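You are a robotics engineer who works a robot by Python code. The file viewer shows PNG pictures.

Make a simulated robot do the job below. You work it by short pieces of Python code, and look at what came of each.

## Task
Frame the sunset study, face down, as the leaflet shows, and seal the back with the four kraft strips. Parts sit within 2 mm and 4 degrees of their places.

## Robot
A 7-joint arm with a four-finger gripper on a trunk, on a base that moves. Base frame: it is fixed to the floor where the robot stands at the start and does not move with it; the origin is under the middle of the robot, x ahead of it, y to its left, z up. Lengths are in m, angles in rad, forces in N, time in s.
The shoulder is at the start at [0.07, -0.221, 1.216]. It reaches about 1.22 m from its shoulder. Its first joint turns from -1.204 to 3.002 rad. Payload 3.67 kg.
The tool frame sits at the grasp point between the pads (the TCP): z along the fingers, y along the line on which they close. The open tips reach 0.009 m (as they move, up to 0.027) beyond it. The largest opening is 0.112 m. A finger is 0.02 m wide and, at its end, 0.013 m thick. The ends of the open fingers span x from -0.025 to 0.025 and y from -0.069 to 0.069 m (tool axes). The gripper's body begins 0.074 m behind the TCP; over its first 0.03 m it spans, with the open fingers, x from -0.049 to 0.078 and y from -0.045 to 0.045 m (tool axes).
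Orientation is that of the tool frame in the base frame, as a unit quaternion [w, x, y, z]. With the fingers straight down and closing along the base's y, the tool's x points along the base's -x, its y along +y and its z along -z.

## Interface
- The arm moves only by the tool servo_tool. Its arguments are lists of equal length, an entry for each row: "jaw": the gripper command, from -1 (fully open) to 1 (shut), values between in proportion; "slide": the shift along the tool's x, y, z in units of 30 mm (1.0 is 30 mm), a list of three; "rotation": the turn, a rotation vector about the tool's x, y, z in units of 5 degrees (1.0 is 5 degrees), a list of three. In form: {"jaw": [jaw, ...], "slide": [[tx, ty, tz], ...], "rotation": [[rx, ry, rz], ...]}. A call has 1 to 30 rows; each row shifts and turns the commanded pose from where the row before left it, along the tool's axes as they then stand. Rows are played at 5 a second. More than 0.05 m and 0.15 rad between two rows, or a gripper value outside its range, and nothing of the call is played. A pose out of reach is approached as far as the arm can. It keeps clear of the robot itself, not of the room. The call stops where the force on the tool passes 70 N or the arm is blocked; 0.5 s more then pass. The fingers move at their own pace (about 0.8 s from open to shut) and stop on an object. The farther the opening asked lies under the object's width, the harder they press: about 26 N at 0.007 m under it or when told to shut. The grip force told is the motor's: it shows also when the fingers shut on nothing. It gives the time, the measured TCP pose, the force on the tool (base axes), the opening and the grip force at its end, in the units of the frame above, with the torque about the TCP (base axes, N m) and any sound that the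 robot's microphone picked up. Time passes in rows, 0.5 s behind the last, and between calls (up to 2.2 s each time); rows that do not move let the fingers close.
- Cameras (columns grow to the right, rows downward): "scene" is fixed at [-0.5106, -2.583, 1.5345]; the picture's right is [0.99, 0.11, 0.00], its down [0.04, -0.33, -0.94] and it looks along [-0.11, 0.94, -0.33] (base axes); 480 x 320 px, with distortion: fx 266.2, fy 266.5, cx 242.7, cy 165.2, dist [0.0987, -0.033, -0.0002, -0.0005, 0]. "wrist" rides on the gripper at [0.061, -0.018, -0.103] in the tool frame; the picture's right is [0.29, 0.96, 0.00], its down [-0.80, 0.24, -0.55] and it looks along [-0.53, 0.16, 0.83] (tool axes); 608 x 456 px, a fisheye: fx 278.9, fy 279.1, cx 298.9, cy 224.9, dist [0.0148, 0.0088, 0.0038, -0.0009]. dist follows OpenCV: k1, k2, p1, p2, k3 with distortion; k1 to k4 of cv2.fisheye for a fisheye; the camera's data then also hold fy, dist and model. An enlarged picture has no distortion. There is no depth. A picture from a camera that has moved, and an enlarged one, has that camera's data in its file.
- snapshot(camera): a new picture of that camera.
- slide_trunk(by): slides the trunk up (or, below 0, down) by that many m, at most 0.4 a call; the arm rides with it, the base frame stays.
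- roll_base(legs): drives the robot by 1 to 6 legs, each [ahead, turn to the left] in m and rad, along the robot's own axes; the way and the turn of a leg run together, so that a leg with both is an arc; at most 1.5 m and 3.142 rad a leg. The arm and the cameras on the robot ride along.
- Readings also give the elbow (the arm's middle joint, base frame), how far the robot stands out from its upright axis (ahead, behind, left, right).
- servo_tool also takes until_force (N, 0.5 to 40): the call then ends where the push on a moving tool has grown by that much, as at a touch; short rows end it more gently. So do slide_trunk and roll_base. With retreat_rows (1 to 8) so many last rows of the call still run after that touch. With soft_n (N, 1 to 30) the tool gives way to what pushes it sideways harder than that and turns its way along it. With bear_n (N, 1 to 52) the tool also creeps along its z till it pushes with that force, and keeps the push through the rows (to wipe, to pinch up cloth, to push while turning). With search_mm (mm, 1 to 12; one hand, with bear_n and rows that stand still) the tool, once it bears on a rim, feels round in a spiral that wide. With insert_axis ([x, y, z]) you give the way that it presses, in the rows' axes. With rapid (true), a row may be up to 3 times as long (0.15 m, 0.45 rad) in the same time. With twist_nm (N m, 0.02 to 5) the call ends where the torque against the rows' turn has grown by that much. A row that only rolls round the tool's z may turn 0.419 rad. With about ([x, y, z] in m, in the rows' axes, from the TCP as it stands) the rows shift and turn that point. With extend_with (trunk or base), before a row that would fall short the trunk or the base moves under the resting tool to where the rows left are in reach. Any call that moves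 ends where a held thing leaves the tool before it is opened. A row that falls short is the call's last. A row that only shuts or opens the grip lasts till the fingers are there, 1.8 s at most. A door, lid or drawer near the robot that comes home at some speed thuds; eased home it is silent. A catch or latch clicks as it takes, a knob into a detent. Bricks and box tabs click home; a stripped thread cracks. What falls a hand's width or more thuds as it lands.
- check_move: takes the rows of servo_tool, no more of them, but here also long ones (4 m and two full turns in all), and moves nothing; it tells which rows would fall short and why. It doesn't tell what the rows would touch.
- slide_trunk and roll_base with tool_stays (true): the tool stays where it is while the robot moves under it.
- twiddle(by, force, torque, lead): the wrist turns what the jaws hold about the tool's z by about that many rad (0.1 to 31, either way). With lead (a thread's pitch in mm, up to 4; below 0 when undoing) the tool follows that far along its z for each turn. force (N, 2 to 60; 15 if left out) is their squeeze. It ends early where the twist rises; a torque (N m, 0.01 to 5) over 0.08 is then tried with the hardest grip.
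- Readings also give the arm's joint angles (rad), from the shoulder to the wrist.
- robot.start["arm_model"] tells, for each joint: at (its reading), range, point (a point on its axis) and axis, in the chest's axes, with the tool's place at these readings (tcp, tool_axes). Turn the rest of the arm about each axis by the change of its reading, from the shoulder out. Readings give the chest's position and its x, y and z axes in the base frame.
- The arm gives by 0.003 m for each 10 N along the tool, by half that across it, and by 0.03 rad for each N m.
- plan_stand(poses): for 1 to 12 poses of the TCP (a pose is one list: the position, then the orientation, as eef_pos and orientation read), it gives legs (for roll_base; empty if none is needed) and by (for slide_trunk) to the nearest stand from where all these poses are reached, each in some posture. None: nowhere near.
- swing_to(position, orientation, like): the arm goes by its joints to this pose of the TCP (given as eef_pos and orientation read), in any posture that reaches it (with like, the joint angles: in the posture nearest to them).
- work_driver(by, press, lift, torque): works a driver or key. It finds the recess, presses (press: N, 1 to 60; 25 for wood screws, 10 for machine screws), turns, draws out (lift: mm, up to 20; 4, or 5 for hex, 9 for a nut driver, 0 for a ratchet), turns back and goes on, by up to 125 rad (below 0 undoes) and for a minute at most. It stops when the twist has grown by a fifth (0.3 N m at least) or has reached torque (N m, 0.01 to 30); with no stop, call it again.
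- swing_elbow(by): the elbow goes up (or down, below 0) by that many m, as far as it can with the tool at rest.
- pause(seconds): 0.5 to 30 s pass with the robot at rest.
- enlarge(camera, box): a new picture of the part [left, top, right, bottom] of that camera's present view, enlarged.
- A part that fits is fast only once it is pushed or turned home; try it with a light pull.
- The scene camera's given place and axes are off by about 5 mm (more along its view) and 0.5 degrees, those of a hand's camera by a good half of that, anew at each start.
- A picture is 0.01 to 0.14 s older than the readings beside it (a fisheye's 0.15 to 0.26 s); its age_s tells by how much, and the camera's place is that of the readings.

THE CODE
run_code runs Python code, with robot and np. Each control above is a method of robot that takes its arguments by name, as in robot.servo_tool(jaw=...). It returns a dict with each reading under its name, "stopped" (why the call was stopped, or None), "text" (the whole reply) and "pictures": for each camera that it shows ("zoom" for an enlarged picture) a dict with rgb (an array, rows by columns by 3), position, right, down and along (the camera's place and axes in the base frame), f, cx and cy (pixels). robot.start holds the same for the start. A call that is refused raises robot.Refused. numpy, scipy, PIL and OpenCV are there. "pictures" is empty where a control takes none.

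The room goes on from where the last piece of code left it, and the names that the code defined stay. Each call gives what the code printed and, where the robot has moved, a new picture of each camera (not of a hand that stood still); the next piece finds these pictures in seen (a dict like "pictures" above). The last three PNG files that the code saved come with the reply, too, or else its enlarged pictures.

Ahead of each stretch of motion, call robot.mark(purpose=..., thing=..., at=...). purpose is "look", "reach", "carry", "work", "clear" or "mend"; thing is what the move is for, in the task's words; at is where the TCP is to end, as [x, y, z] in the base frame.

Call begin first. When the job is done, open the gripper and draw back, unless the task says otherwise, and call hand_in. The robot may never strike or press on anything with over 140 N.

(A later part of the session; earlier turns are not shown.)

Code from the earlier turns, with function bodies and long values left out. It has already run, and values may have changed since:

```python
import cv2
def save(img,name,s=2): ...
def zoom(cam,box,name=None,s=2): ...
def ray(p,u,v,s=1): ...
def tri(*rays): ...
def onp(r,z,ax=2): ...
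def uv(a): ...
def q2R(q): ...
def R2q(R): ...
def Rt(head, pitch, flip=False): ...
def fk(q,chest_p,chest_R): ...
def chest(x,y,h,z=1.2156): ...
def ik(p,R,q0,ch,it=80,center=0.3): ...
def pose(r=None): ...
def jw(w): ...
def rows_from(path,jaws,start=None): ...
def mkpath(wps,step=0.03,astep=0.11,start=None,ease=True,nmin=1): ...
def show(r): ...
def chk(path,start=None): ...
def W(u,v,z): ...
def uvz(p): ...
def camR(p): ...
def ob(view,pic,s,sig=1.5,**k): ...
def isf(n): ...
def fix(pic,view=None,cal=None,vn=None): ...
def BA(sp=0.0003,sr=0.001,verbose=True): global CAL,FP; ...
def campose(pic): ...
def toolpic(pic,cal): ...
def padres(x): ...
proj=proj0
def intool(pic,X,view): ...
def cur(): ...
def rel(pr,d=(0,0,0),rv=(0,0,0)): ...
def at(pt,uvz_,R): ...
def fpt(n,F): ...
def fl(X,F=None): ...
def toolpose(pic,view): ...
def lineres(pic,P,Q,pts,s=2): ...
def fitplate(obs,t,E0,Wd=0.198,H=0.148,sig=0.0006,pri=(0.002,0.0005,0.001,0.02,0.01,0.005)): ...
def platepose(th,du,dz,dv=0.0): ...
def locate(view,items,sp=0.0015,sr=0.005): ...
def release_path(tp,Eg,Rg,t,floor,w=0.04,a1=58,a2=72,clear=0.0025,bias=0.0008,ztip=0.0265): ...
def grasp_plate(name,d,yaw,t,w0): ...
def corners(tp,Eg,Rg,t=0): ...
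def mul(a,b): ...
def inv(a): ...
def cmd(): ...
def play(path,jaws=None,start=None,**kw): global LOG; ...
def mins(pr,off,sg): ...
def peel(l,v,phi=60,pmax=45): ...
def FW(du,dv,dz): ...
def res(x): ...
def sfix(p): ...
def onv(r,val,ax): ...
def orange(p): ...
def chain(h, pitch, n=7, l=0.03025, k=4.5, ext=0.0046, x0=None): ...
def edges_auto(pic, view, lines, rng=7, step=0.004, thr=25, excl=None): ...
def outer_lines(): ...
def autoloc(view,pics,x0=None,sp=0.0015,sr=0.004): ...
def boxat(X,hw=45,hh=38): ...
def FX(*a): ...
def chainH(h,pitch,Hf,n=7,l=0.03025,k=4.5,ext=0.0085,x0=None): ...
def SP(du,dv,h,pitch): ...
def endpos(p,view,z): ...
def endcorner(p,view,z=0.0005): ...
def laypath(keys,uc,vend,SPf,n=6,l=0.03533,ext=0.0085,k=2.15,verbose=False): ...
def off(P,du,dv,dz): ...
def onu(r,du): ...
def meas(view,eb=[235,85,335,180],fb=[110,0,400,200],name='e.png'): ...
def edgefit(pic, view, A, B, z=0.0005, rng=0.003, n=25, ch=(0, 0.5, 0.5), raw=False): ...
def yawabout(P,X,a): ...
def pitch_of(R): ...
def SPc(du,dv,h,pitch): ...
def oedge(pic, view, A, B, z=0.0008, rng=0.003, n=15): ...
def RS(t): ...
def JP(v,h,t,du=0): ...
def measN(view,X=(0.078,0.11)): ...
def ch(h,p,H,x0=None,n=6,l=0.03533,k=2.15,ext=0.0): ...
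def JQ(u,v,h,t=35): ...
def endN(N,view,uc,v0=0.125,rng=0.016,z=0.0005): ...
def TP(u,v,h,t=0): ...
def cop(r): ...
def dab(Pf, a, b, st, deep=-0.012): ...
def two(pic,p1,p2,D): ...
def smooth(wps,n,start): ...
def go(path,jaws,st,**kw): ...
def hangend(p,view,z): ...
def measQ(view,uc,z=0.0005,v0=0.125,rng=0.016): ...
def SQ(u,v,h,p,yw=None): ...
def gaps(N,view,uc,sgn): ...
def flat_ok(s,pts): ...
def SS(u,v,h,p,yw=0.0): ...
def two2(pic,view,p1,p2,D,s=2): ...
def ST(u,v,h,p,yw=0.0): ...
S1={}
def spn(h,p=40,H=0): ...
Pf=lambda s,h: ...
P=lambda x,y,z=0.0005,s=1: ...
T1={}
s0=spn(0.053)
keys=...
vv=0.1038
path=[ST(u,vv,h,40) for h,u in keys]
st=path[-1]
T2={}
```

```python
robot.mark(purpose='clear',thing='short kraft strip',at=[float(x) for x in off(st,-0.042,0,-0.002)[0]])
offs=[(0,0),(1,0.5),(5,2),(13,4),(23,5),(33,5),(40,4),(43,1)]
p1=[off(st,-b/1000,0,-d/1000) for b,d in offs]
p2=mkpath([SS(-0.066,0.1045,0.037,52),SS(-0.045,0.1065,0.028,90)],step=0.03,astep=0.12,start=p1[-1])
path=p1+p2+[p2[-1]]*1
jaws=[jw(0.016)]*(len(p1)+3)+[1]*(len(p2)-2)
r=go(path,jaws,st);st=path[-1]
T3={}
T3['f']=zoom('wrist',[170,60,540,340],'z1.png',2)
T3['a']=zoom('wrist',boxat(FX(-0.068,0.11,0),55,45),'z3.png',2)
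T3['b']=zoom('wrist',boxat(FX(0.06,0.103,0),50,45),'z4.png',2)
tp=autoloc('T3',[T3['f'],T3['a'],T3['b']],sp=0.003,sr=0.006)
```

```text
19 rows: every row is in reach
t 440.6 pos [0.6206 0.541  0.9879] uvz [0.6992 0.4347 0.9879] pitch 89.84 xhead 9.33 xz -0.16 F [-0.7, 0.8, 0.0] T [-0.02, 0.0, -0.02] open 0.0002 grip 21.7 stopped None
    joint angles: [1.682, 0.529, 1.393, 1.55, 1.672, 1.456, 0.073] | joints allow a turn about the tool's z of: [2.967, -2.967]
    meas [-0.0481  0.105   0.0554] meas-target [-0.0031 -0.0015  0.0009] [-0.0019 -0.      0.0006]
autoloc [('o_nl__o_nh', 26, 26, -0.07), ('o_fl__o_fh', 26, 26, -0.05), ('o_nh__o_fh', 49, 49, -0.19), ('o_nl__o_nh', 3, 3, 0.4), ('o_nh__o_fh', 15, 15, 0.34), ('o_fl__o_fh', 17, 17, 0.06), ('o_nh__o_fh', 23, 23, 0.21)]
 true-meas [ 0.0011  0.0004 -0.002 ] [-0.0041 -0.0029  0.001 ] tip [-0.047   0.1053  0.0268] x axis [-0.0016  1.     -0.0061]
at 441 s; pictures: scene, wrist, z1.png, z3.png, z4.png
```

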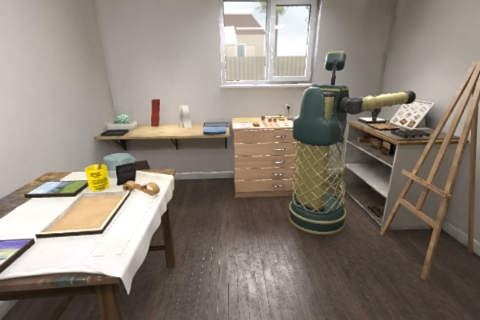

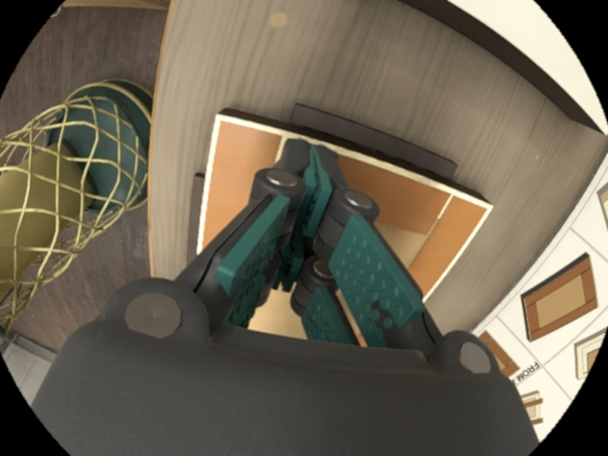

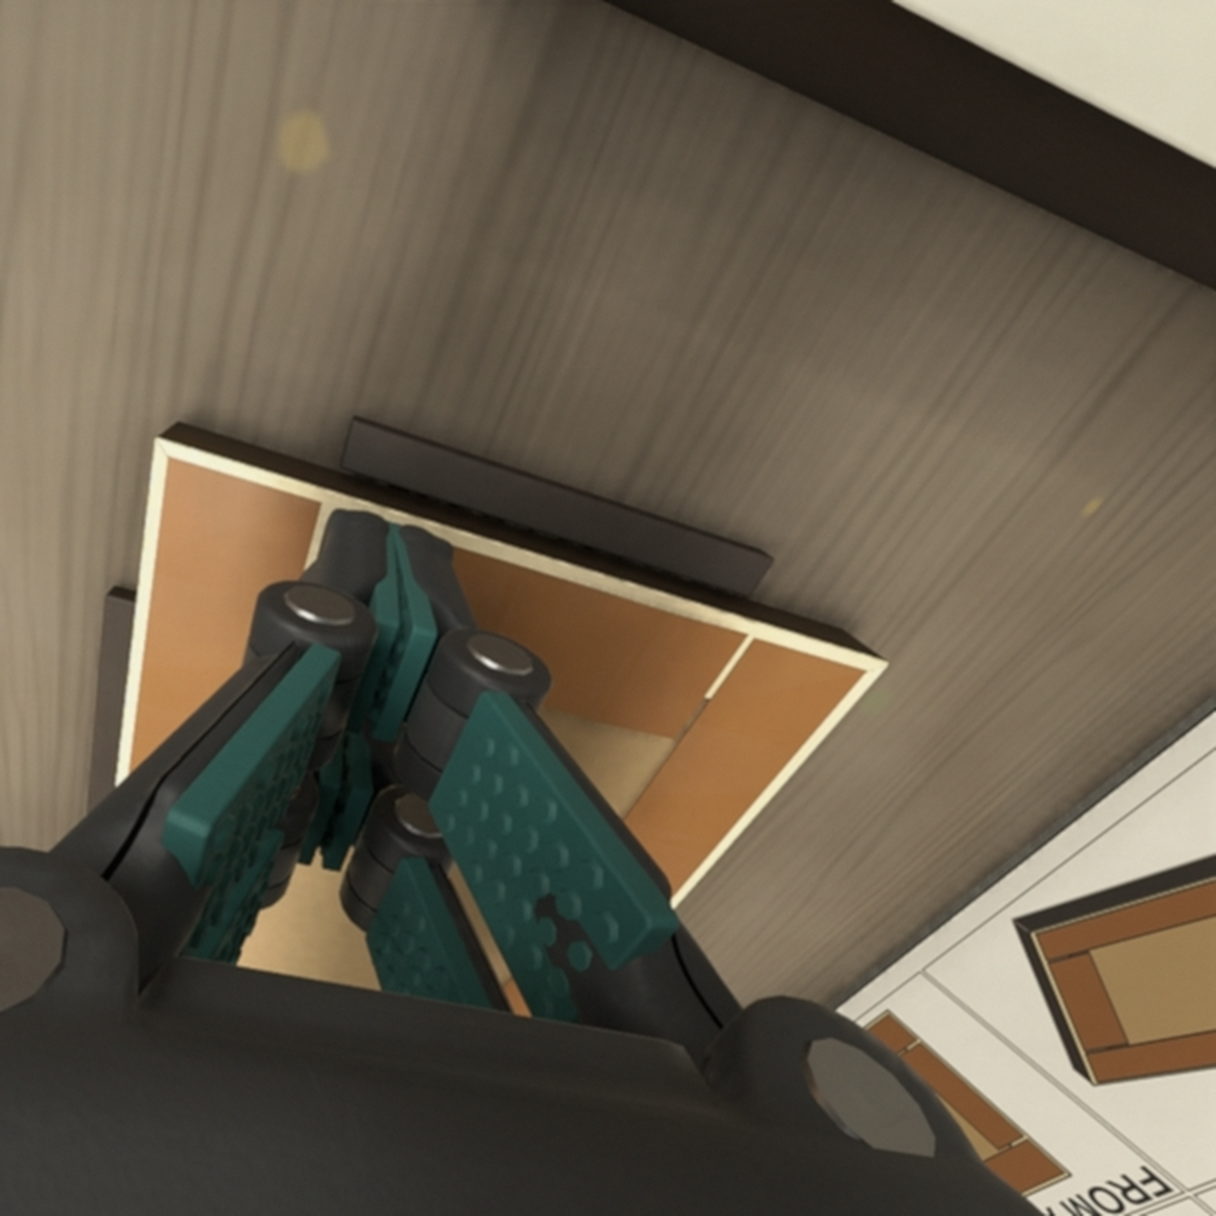

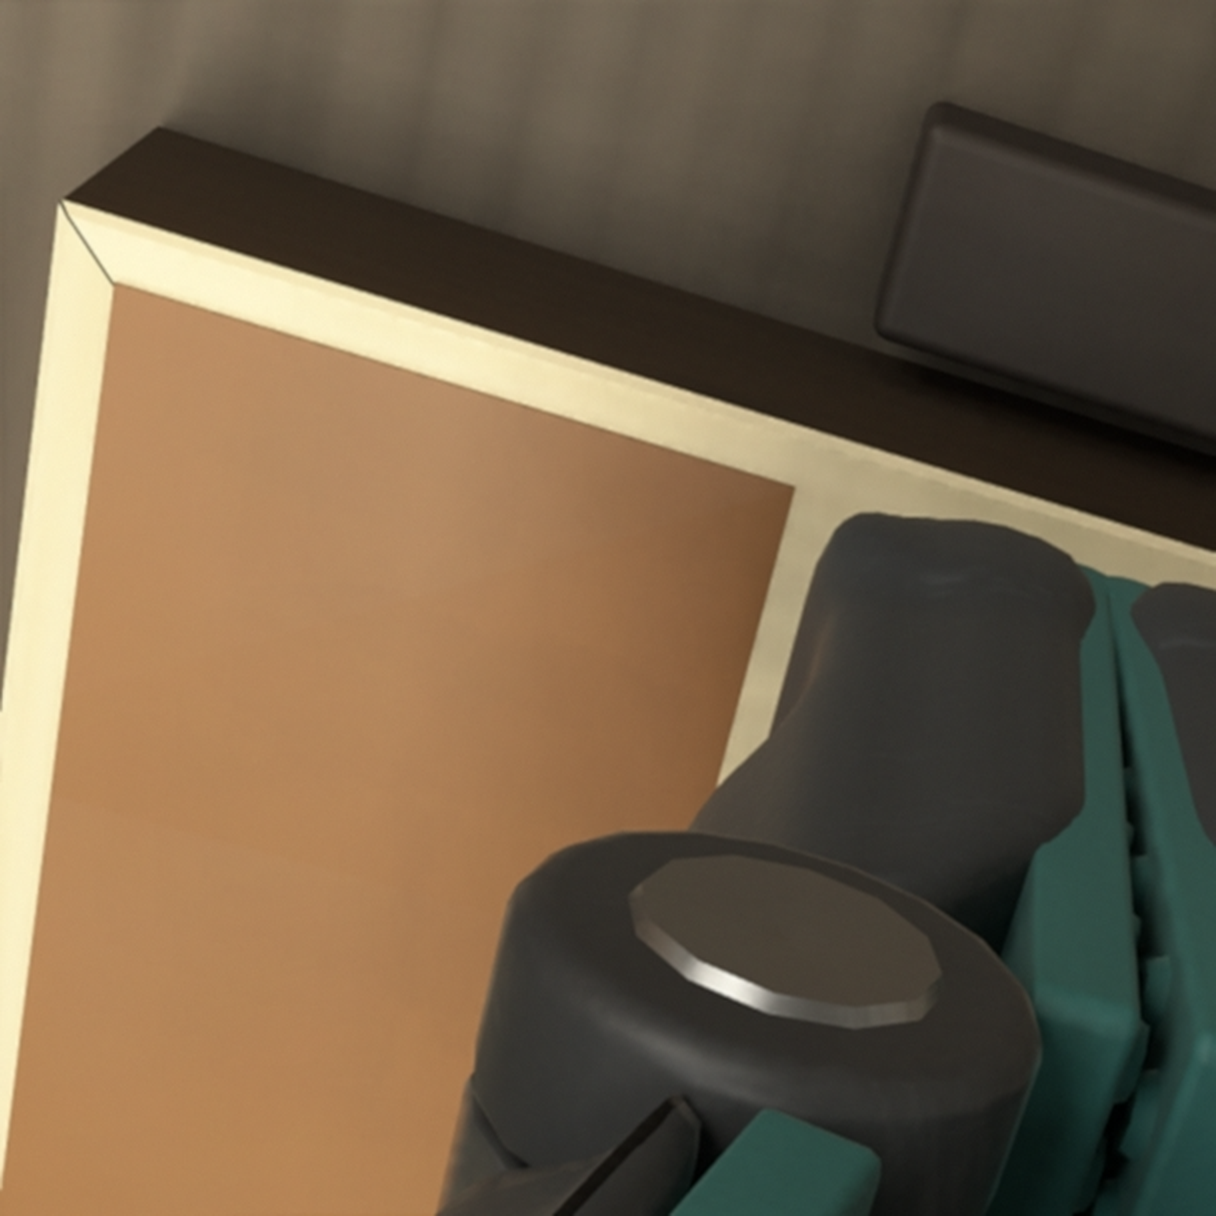

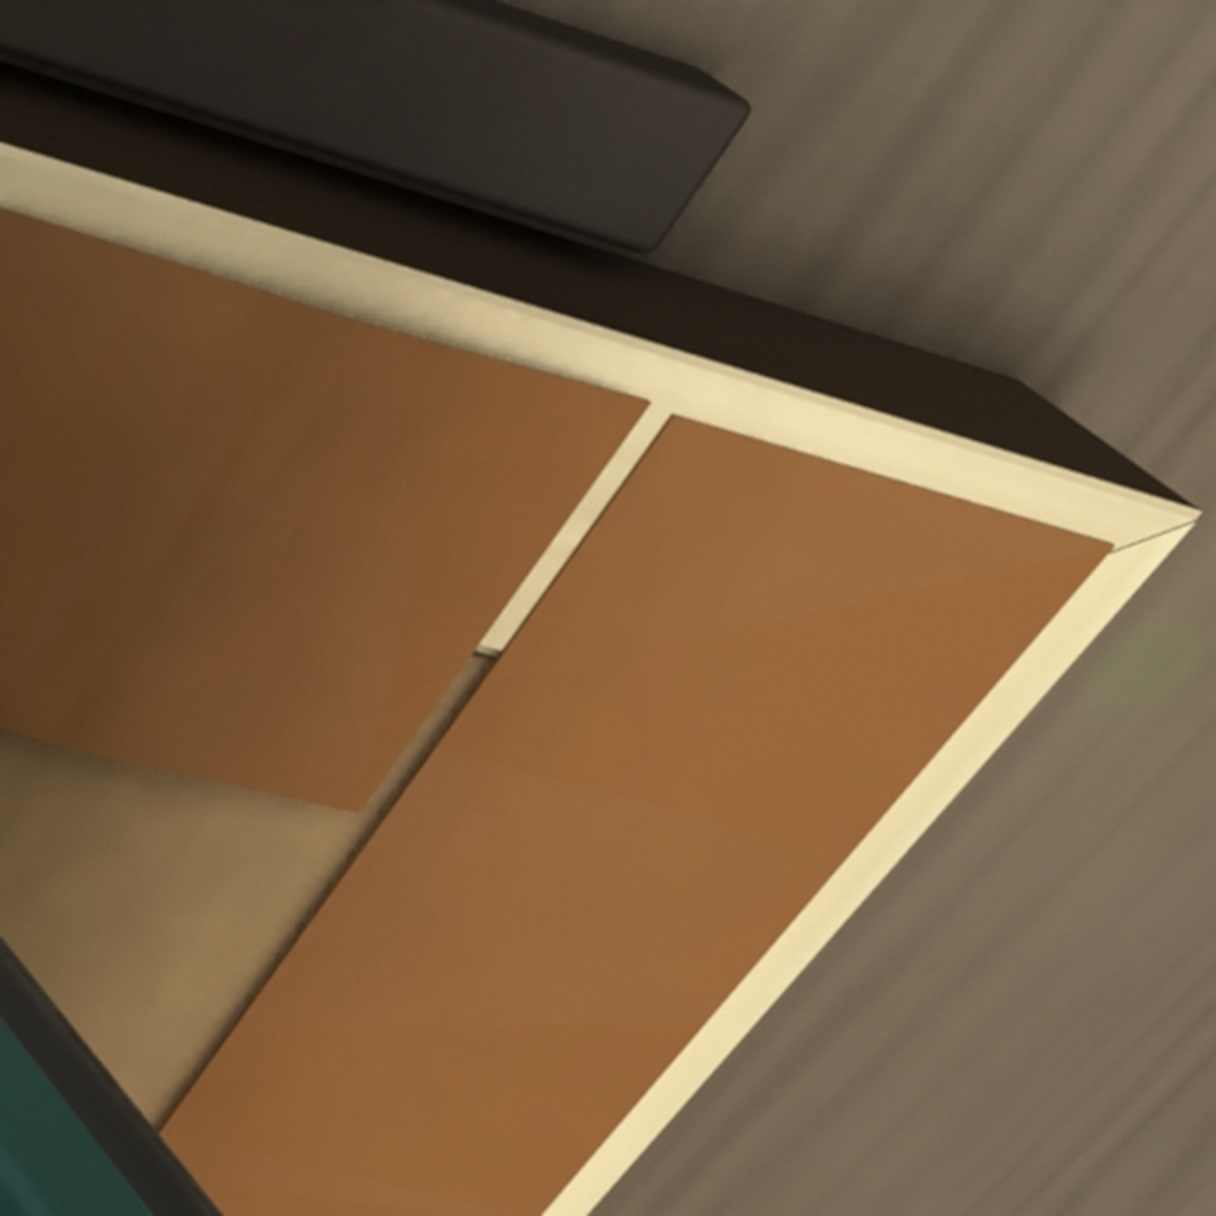

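```python
g=fix(T3['b'],'T3')
print('end',P(651,401,s=2),P(359,813,s=2),'long',P(673,414,s=2),P(1115,545,s=2),'frame',P(1201,513,-0.001,2),P(588,1214,0,2),'outer',P(542,1214,s=2))
g=fix(T3['a'],'T3')
print('near',P(795,487,s=2),P(113,283,s=2),'frame',P(60,198,-0.001,2),P(1214,551,-0.001,2))
edgefit(T3['f'],'T3',(-0.025,0.121),(0.054,0.121),rng=0.002)
z4=zoom('scene',[366,114,390,130],'z4.png',2)
```

```text
end [0.0565 0.1214 0.0005] [0.0567 0.0854 0.0005] long [0.0586 0.121  0.0005] [0.0947 0.1212 0.0005] frame [ 0.1002  0.1247 -0.001 ] [0.0993 0.0536 0.    ] outer [0.095  0.0529 0.0005]
near [-0.0606  0.122   0.0005] [-0.0965  0.1219  0.0005] frame [-0.0999  0.1248 -0.001 ] [-0.038   0.1249 -0.001 ]
  edge [-0.025   0.1214] [0.054  0.1211] inl 21 / 25 slope -0.0033
at 441 s; pictures: z4.png
```

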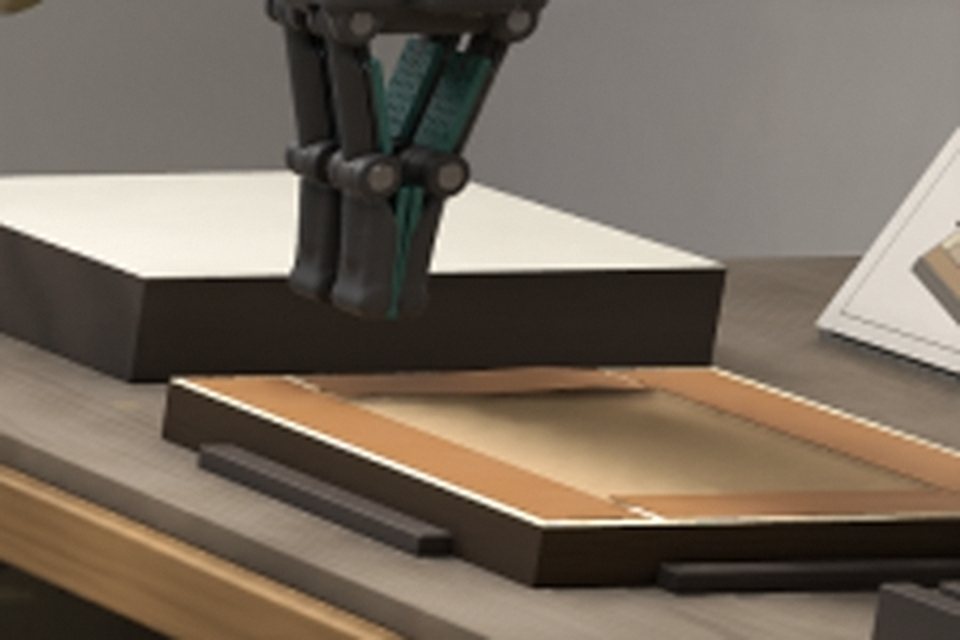

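```python
Pf=lambda s,h: SS(s,0.1078,h,90)
robot.mark(purpose='work',thing='short kraft strip',at=[float(x) for x in Pf(0.0465,0)[0]])
a=-0.0438
path=[SS(-0.0444,0.1072,0.02,90),Pf(a,0.009)]+[Pf(a,h) for h in [0.004,0.0015,-0.001,-0.005,-0.009,-0.0105,-0.0105,-0.0105]]
r=go(path,1,st);st=path[-1];cop(r)
if r['stopped'] or not 12<r['wrist_force'][2]<32: raise Exception('check')
for b in [-0.021,0.0018,0.0246,0.0465]:
    st=dab(Pf,a,b,st,-0.0105);a=b
T4={}
T4['f']=zoom('wrist',[60,20,440,280],'z1.png',2)
z4=zoom('scene',[366,114,390,130],'z4.png',2)
```

```text
10 rows: every row is in reach
t 442.7 pos [0.6213 0.5426 0.9594] uvz [0.7002 0.4361 0.9594] pitch 89.89 xhead 9.49 xz 0.07 F [0.2, -1.4, 20.0] T [0.0, -0.02, -0.01] open 0.0002 grip 18.7 stopped None
    mean force: [0.53, -1.7, 20.09] | joint angles: [1.649, 0.524, 1.386, 1.541, 1.641, 1.429, 0.073] | joints allow a turn about the tool's z of: [2.967, -2.967]
    meas [-0.0468  0.1068  0.027 ] meas-target [-0.003 -0.001  0.011] [ 0.0018 -0.0041  0.0024]
  F [-0.0267 -1.414  20.    ] cop du 0.0010 dv 0.0017 []
t 445.4 pos [0.6437 0.5468 0.9594] uvz [0.7229 0.4367 0.9594] pitch 89.77 xhead 9.49 xz 0.15 F [0.3, -1.0, 20.1] T [-0.06, -0.03, -0.01] open 0.0002 grip 18.7 stopped None
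    mean force: [0.86, -1.54, 19.92] | joint angles: [1.651, 0.524, 1.381, 1.492, 1.649, 1.426, 0.024] | joints allow a turn about the tool's z of: [2.967, -2.967]
    meas [-0.0235  0.1057  0.0257] meas-target [-0.0025 -0.0021  0.0097] [ 0.0007 -0.0046  0.0038]
  F [ 0.136  -1.0351 20.1   ] cop du 0.0008 dv -0.0018 []
t 448.1 pos [0.6653 0.5521 0.9606] uvz [0.7451 0.4385 0.9606] pitch 89.77 xhead 9.49 xz 0.15 F [1.1, -1.6, 20.0] T [-0.01, -0.05, 0.0] open 0.0002 grip 18.7 stopped None
    mean force: [0.58, -1.14, 20.12] | joint angles: [1.651, 0.52, 1.384, 1.442, 1.655, 1.435, -0.023] | joints allow a turn about the tool's z of: [2.967, -2.967]
    meas [-0.002   0.1067  0.0271] meas-target [-0.0038 -0.0011  0.0111] [ 0.0006 -0.0062  0.0034]
  F [ 0.8297 -1.7555 20.    ] cop du 0.0013 dv 0.0014 []
t 450.8 pos [0.6884 0.5549 0.9589] uvz [0.7684 0.4375 0.9589] pitch 89.77 xhead 9.49 xz 0.15 F [0.0, -1.8, 19.6] T [-0.05, 0.05, -0.02] open 0.0002 grip 18.8 stopped None
    mean force: [0.07, -1.22, 19.32] | joint angles: [1.649, 0.515, 1.379, 1.388, 1.665, 1.435, -0.073] | joints allow a turn about the tool's z of: [2.967, -2.793]
    meas [0.0204 0.1073 0.0256] meas-target [-0.0042 -0.0005  0.0096] [ 0.0019 -0.0039  0.0028]
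  F [-0.2882 -1.7768 19.6   ] cop du -0.0025 dv 0.0003 []
t 453.5 pos [0.7099 0.5578 0.9597] uvz [0.79   0.437  0.9597] pitch 89.77 xhead 9.49 xz 0.15 F [0.3, -0.2, 18.9] T [-0.05, 0.04, 0.01] open 0.0002 grip 19.4 stopped None
    mean force: [0.03, -1.41, 18.9] | joint angles: [1.649, 0.508, 1.374, 1.332, 1.672, 1.433, -0.122] | joints allow a turn about the tool's z of: [3.142, -2.793]
    meas [0.0439 0.1072 0.0256] meas-target [-0.0026 -0.0006  0.0096] [ 0.0018 -0.0031  0.0012]
  F [ 0.2641 -0.2454 18.9   ] cop du -0.0029 dv -0.0019 []
at 454 s; pictures: scene, wrist, z1.png, z4.png
```

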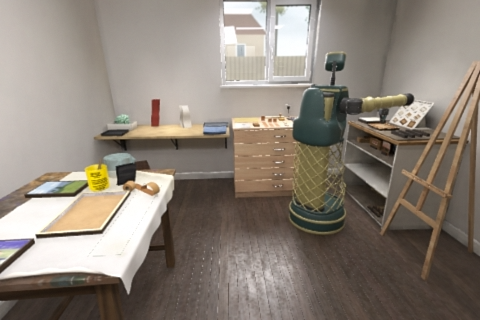

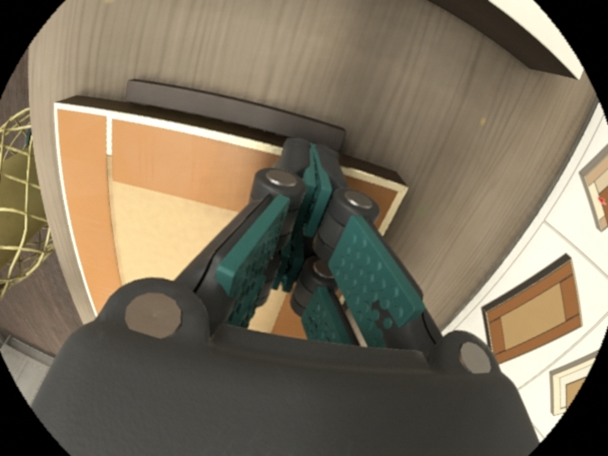

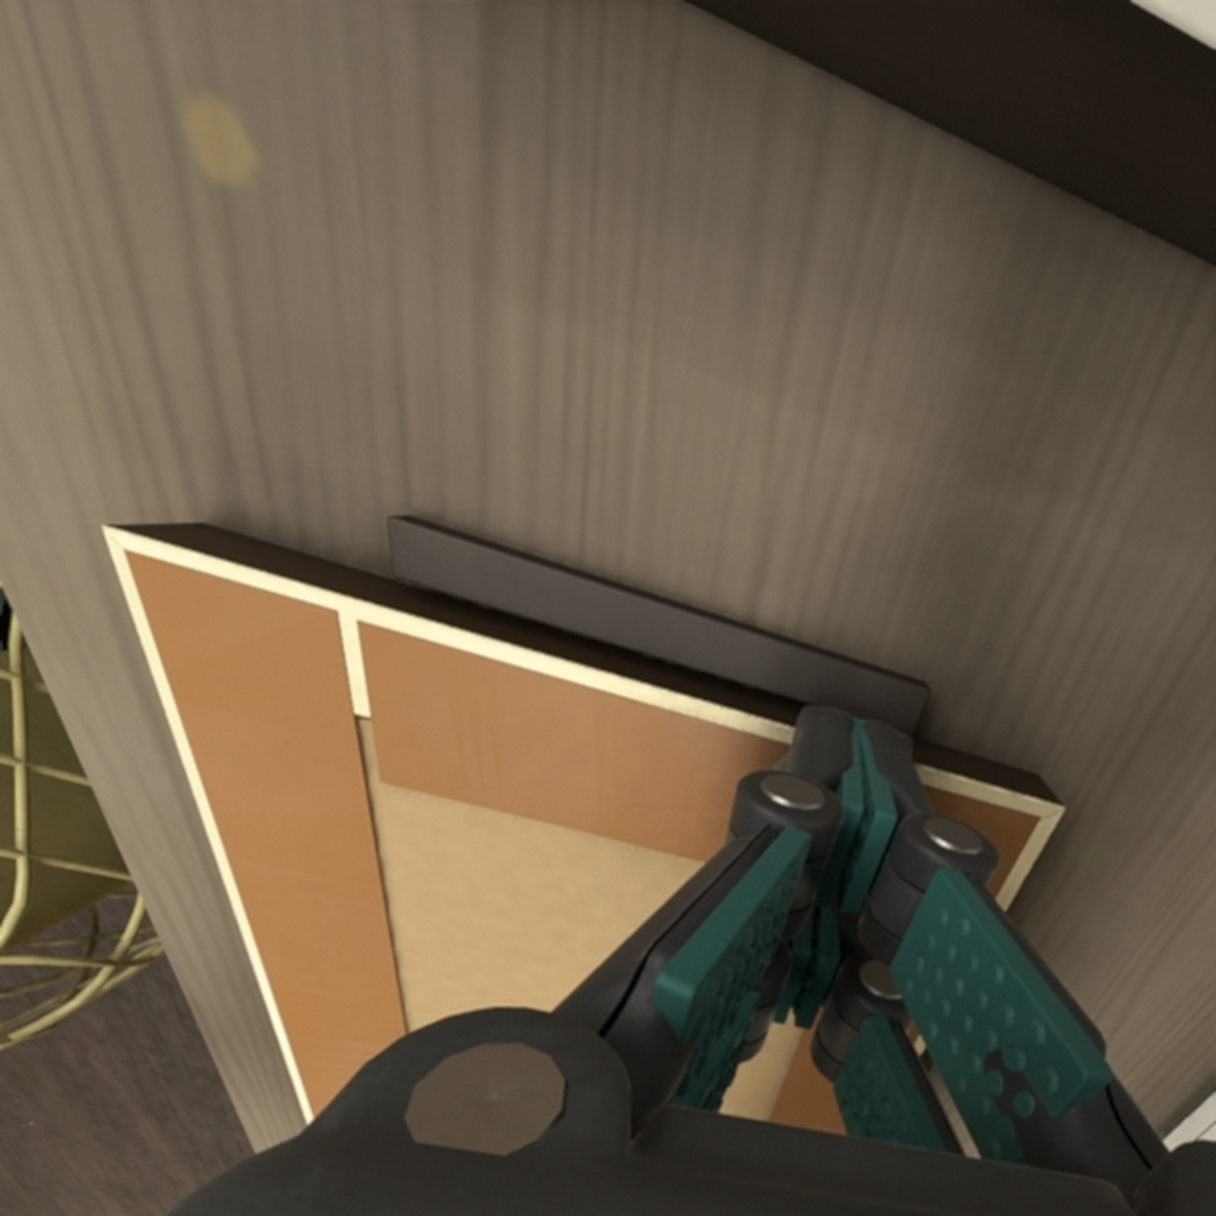

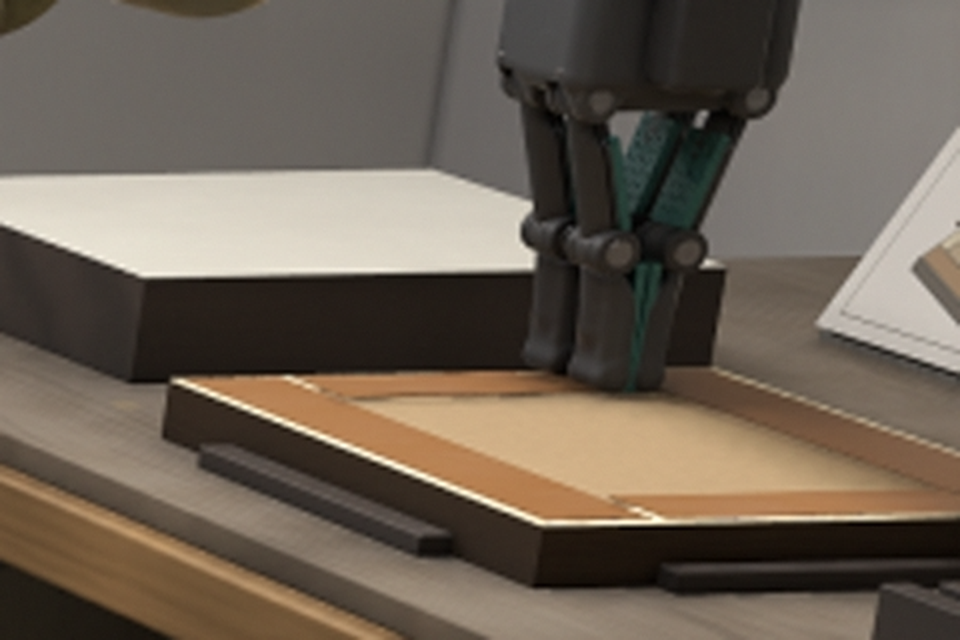

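```python
E=SS(-0.02,0.04,0.15,88)
robot.mark(purpose='clear',thing='framed sunset study',at=[float(x) for x in E[0]])
p1=[Pf(a,-0.003),Pf(a,0.008)]
p2=mkpath([SS(0.04,0.102,0.045,90),E],step=0.035,start=p1[-1])
path=p1+p2+[p2[-1]]
r=go(path,[1,1,1]+[-1]*(len(path)-3),st);st=path[-1]
T5={}
T5['f']=zoom('wrist',[160,0,480,290],'z1.png',2)
z4=zoom('scene',[366,114,402,138],'z4.png',2)
tp=autoloc('T5',[T5['f']],sp=0.003,sr=0.006)
```

```text
10 rows: every row is in reach
t 455.9 pos [0.6566 0.4791 1.1088] uvz [0.7248 0.3678 1.1088] pitch 88.21 xhead 9.49 xz 0.01 F [0.2, 0.3, 0.2] T [0.02, -0.01, -0.01] open 0.1115 grip 0.0 stopped None
    joint angles: [1.822, 0.651, 1.443, 1.63, 1.737, 1.588, 0.033] | joints allow a turn about the tool's z of: [2.967, -2.967]
    meas [-0.0224  0.0391  0.1765] meas-target [-0.0015 -0.0009  0.    ] [-0.0007  0.0007  0.0023]
autoloc [('o_nl__o_nh', 62, 62, 0.0), ('o_fl__o_fh', 62, 62, 0.07), ('o_nl__o_fl', 49, 49, -0.05), ('o_nh__o_fh', 49, 49, 0.06)]
 true-meas [ 0.0007 -0.0009 -0.0006] [-0.0022 -0.0017 -0.0007] tip [-0.0208  0.0382  0.1494] x axis [-0.0016  1.     -0.0029]
at 456 s; pictures: scene, wrist, z1.png, z4.png
```

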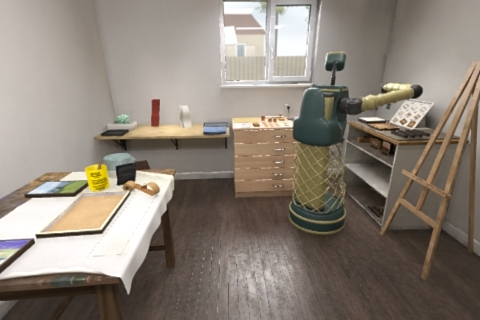

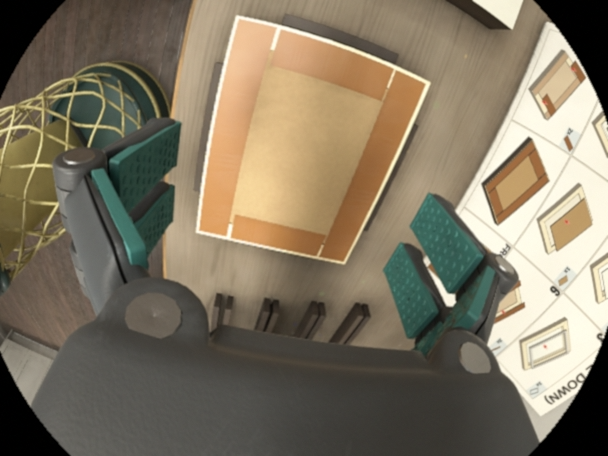

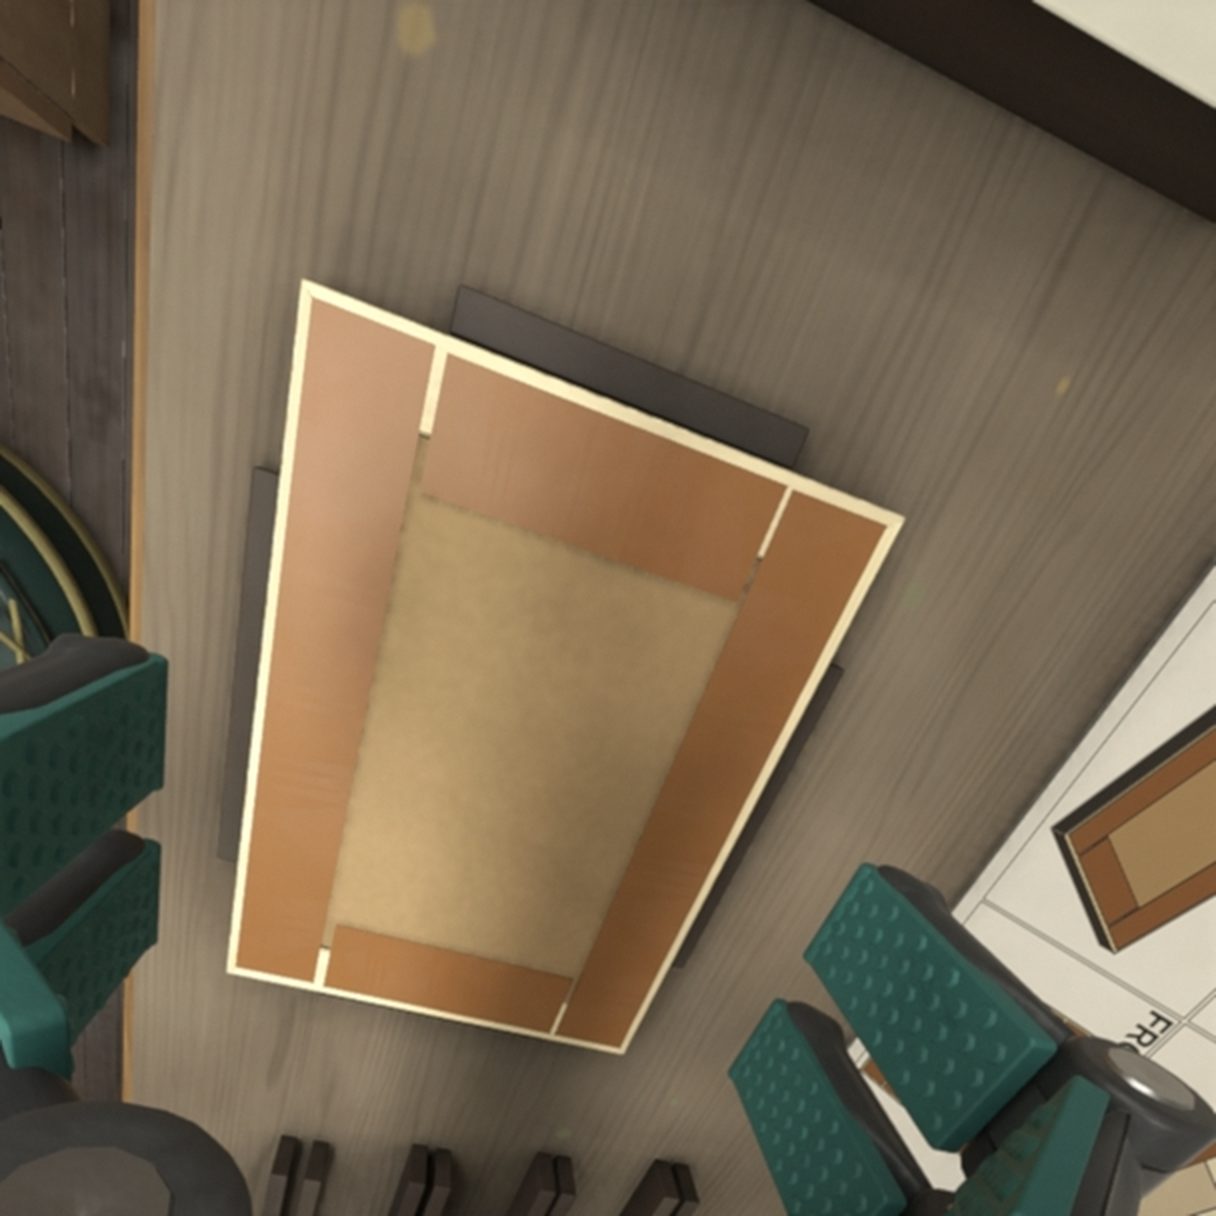

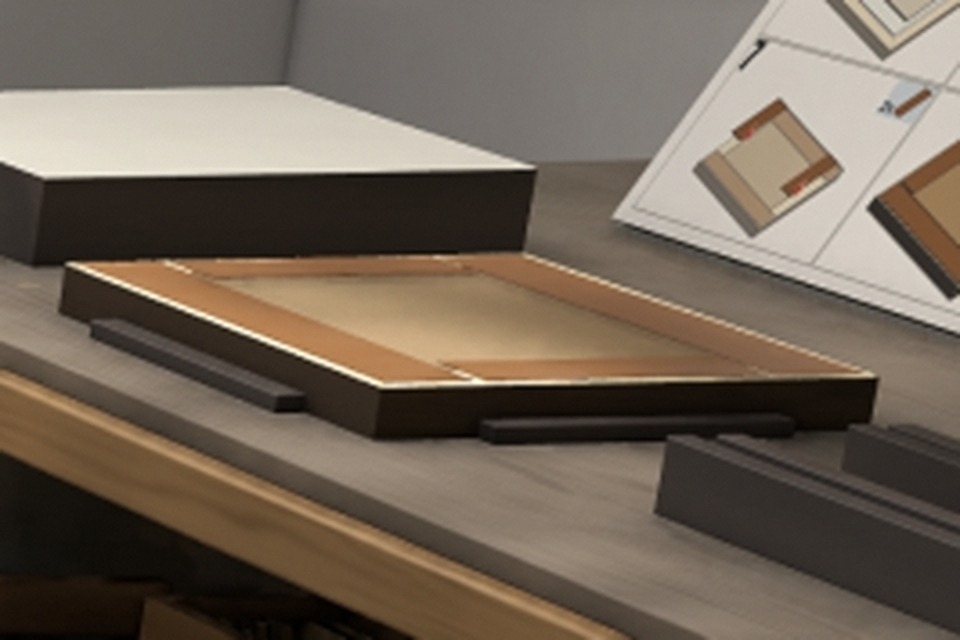

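```python
res={}
for su in (-1,1):
    for sv in (-1,1):
        p=zoom('wrist',boxat(FX(su*0.07,sv*0.10,0),50,42))
        def e(A,B,rng,z=0.0003):
            o=edgefit(p,'T5',A,B,z=z,rng=rng,n=11,raw=True);return np.median(o[:,:2],0)
        fu=e((su*0.1,sv*0.10),(su*0.1,sv*0.117),0.0015,-0.0005)[0];fv=e((su*0.065,sv*0.125),(su*0.09,sv*0.125),0.0015,-0.0005)[1]
        lu=e((su*0.096,sv*0.10),(su*0.096,sv*0.117),0.002)[0];lv=e((su*0.065,sv*0.121),(su*0.09,sv*0.121),0.002)[1]
        s_u=e((su*0.0562,sv*0.103),(su*0.0562,sv*0.118),0.0022 if (su,sv)!=(1,1) else 0.0016)[0];s_v=e((su*0.04,sv*0.121),(su*0.053,sv*0.121),0.002)[1]
        print((su,sv),'frame %.4f %.4f | long outer %.4f end %.4f | short end %.4f outer %.4f'%(fu,fv,lu,lv,s_u,s_v))
# leaflet top view, rectified, beside the real one
im=S1['f']['rgb'];save(im[250:420,400:570],'z3.png',6)
g=fix(T5['f'],'T5')
src=np.float32([proj(g,FX(a_,b_,0))[0] for a_,b_ in [(-0.1,0.125),(0.1,0.125),(0.1,-0.125),(-0.1,-0.125)]])
dst=np.float32([[20,20],[820,20],[820,1020],[20,1020]])
save(cv2.warpPerspective(np.ascontiguousarray(T5['f']['rgb']).astype(np.uint8),cv2.getPerspectiveTransform(src,dst),(840,1040),flags=cv2.INTER_CUBIC),'z1.png',1)
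```

```text
(-1, -1) frame -0.0996 -0.1250 | long outer -0.0959 end -0.1201 | short end -0.0554 outer -0.1208
(-1, 1) frame -0.0997 0.1248 | long outer -0.0963 end 0.1217 | short end -0.0568 outer 0.1211
(1, -1) frame 0.1001 -0.1248 | long outer 0.0966 end -0.1208 | short end 0.0584 outer -0.1209
(1, 1) frame 0.0999 0.1249 | long outer 0.0951 end 0.1209 | short end 0.0571 outer 0.1212
at 456 s; pictures: z3.png, z1.png
```

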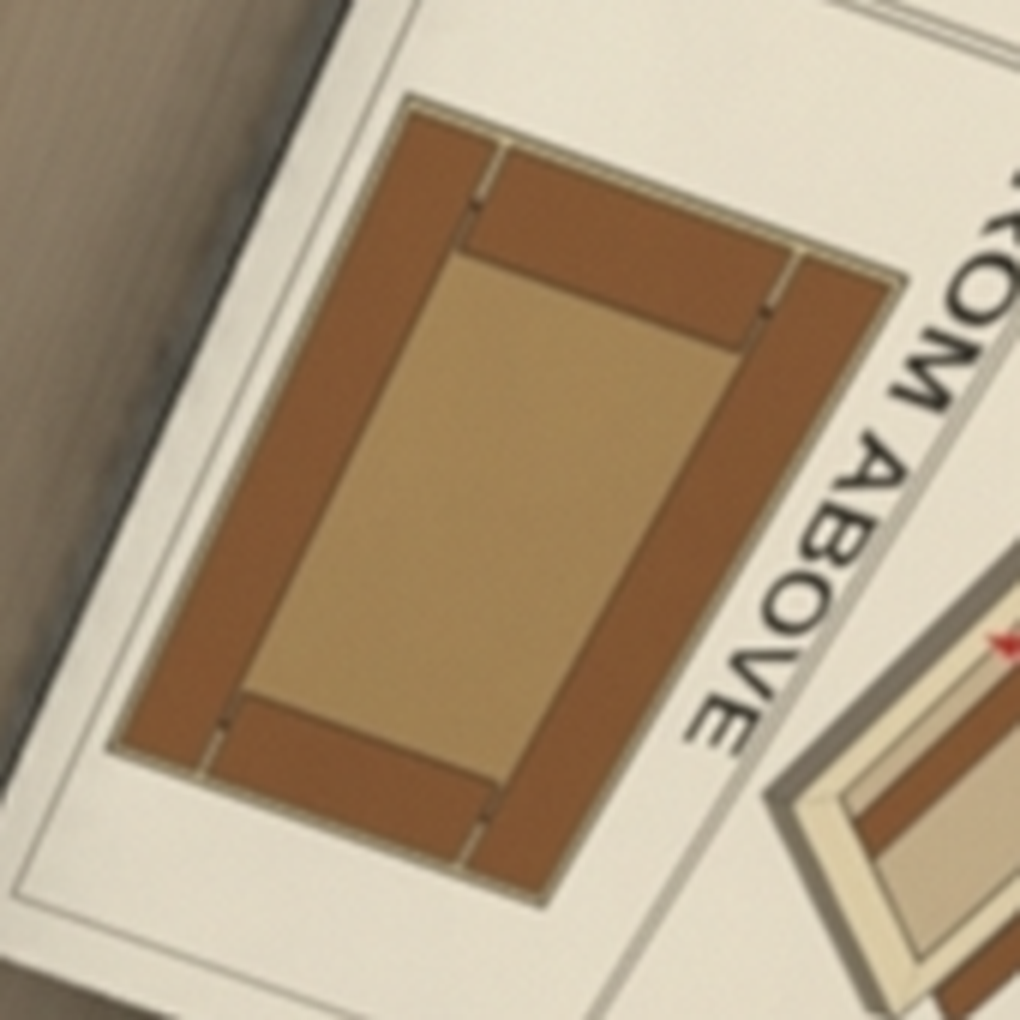

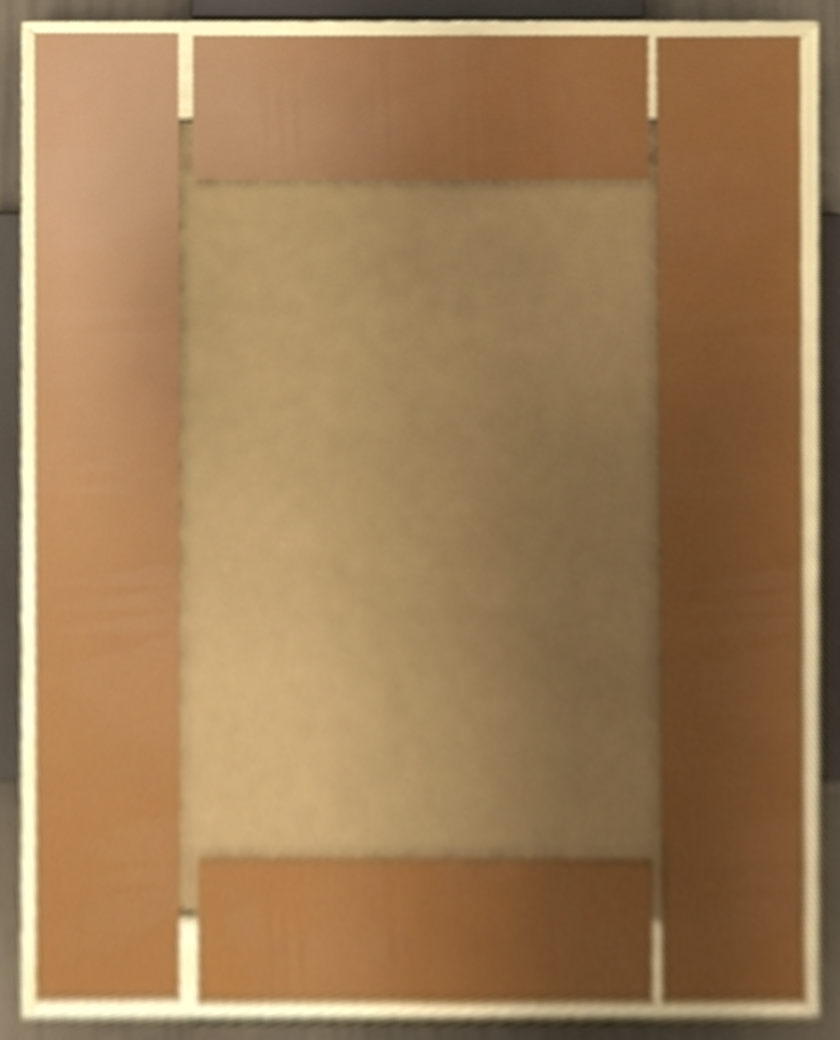

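Request:
hand_in()

```text
Handed in.
```

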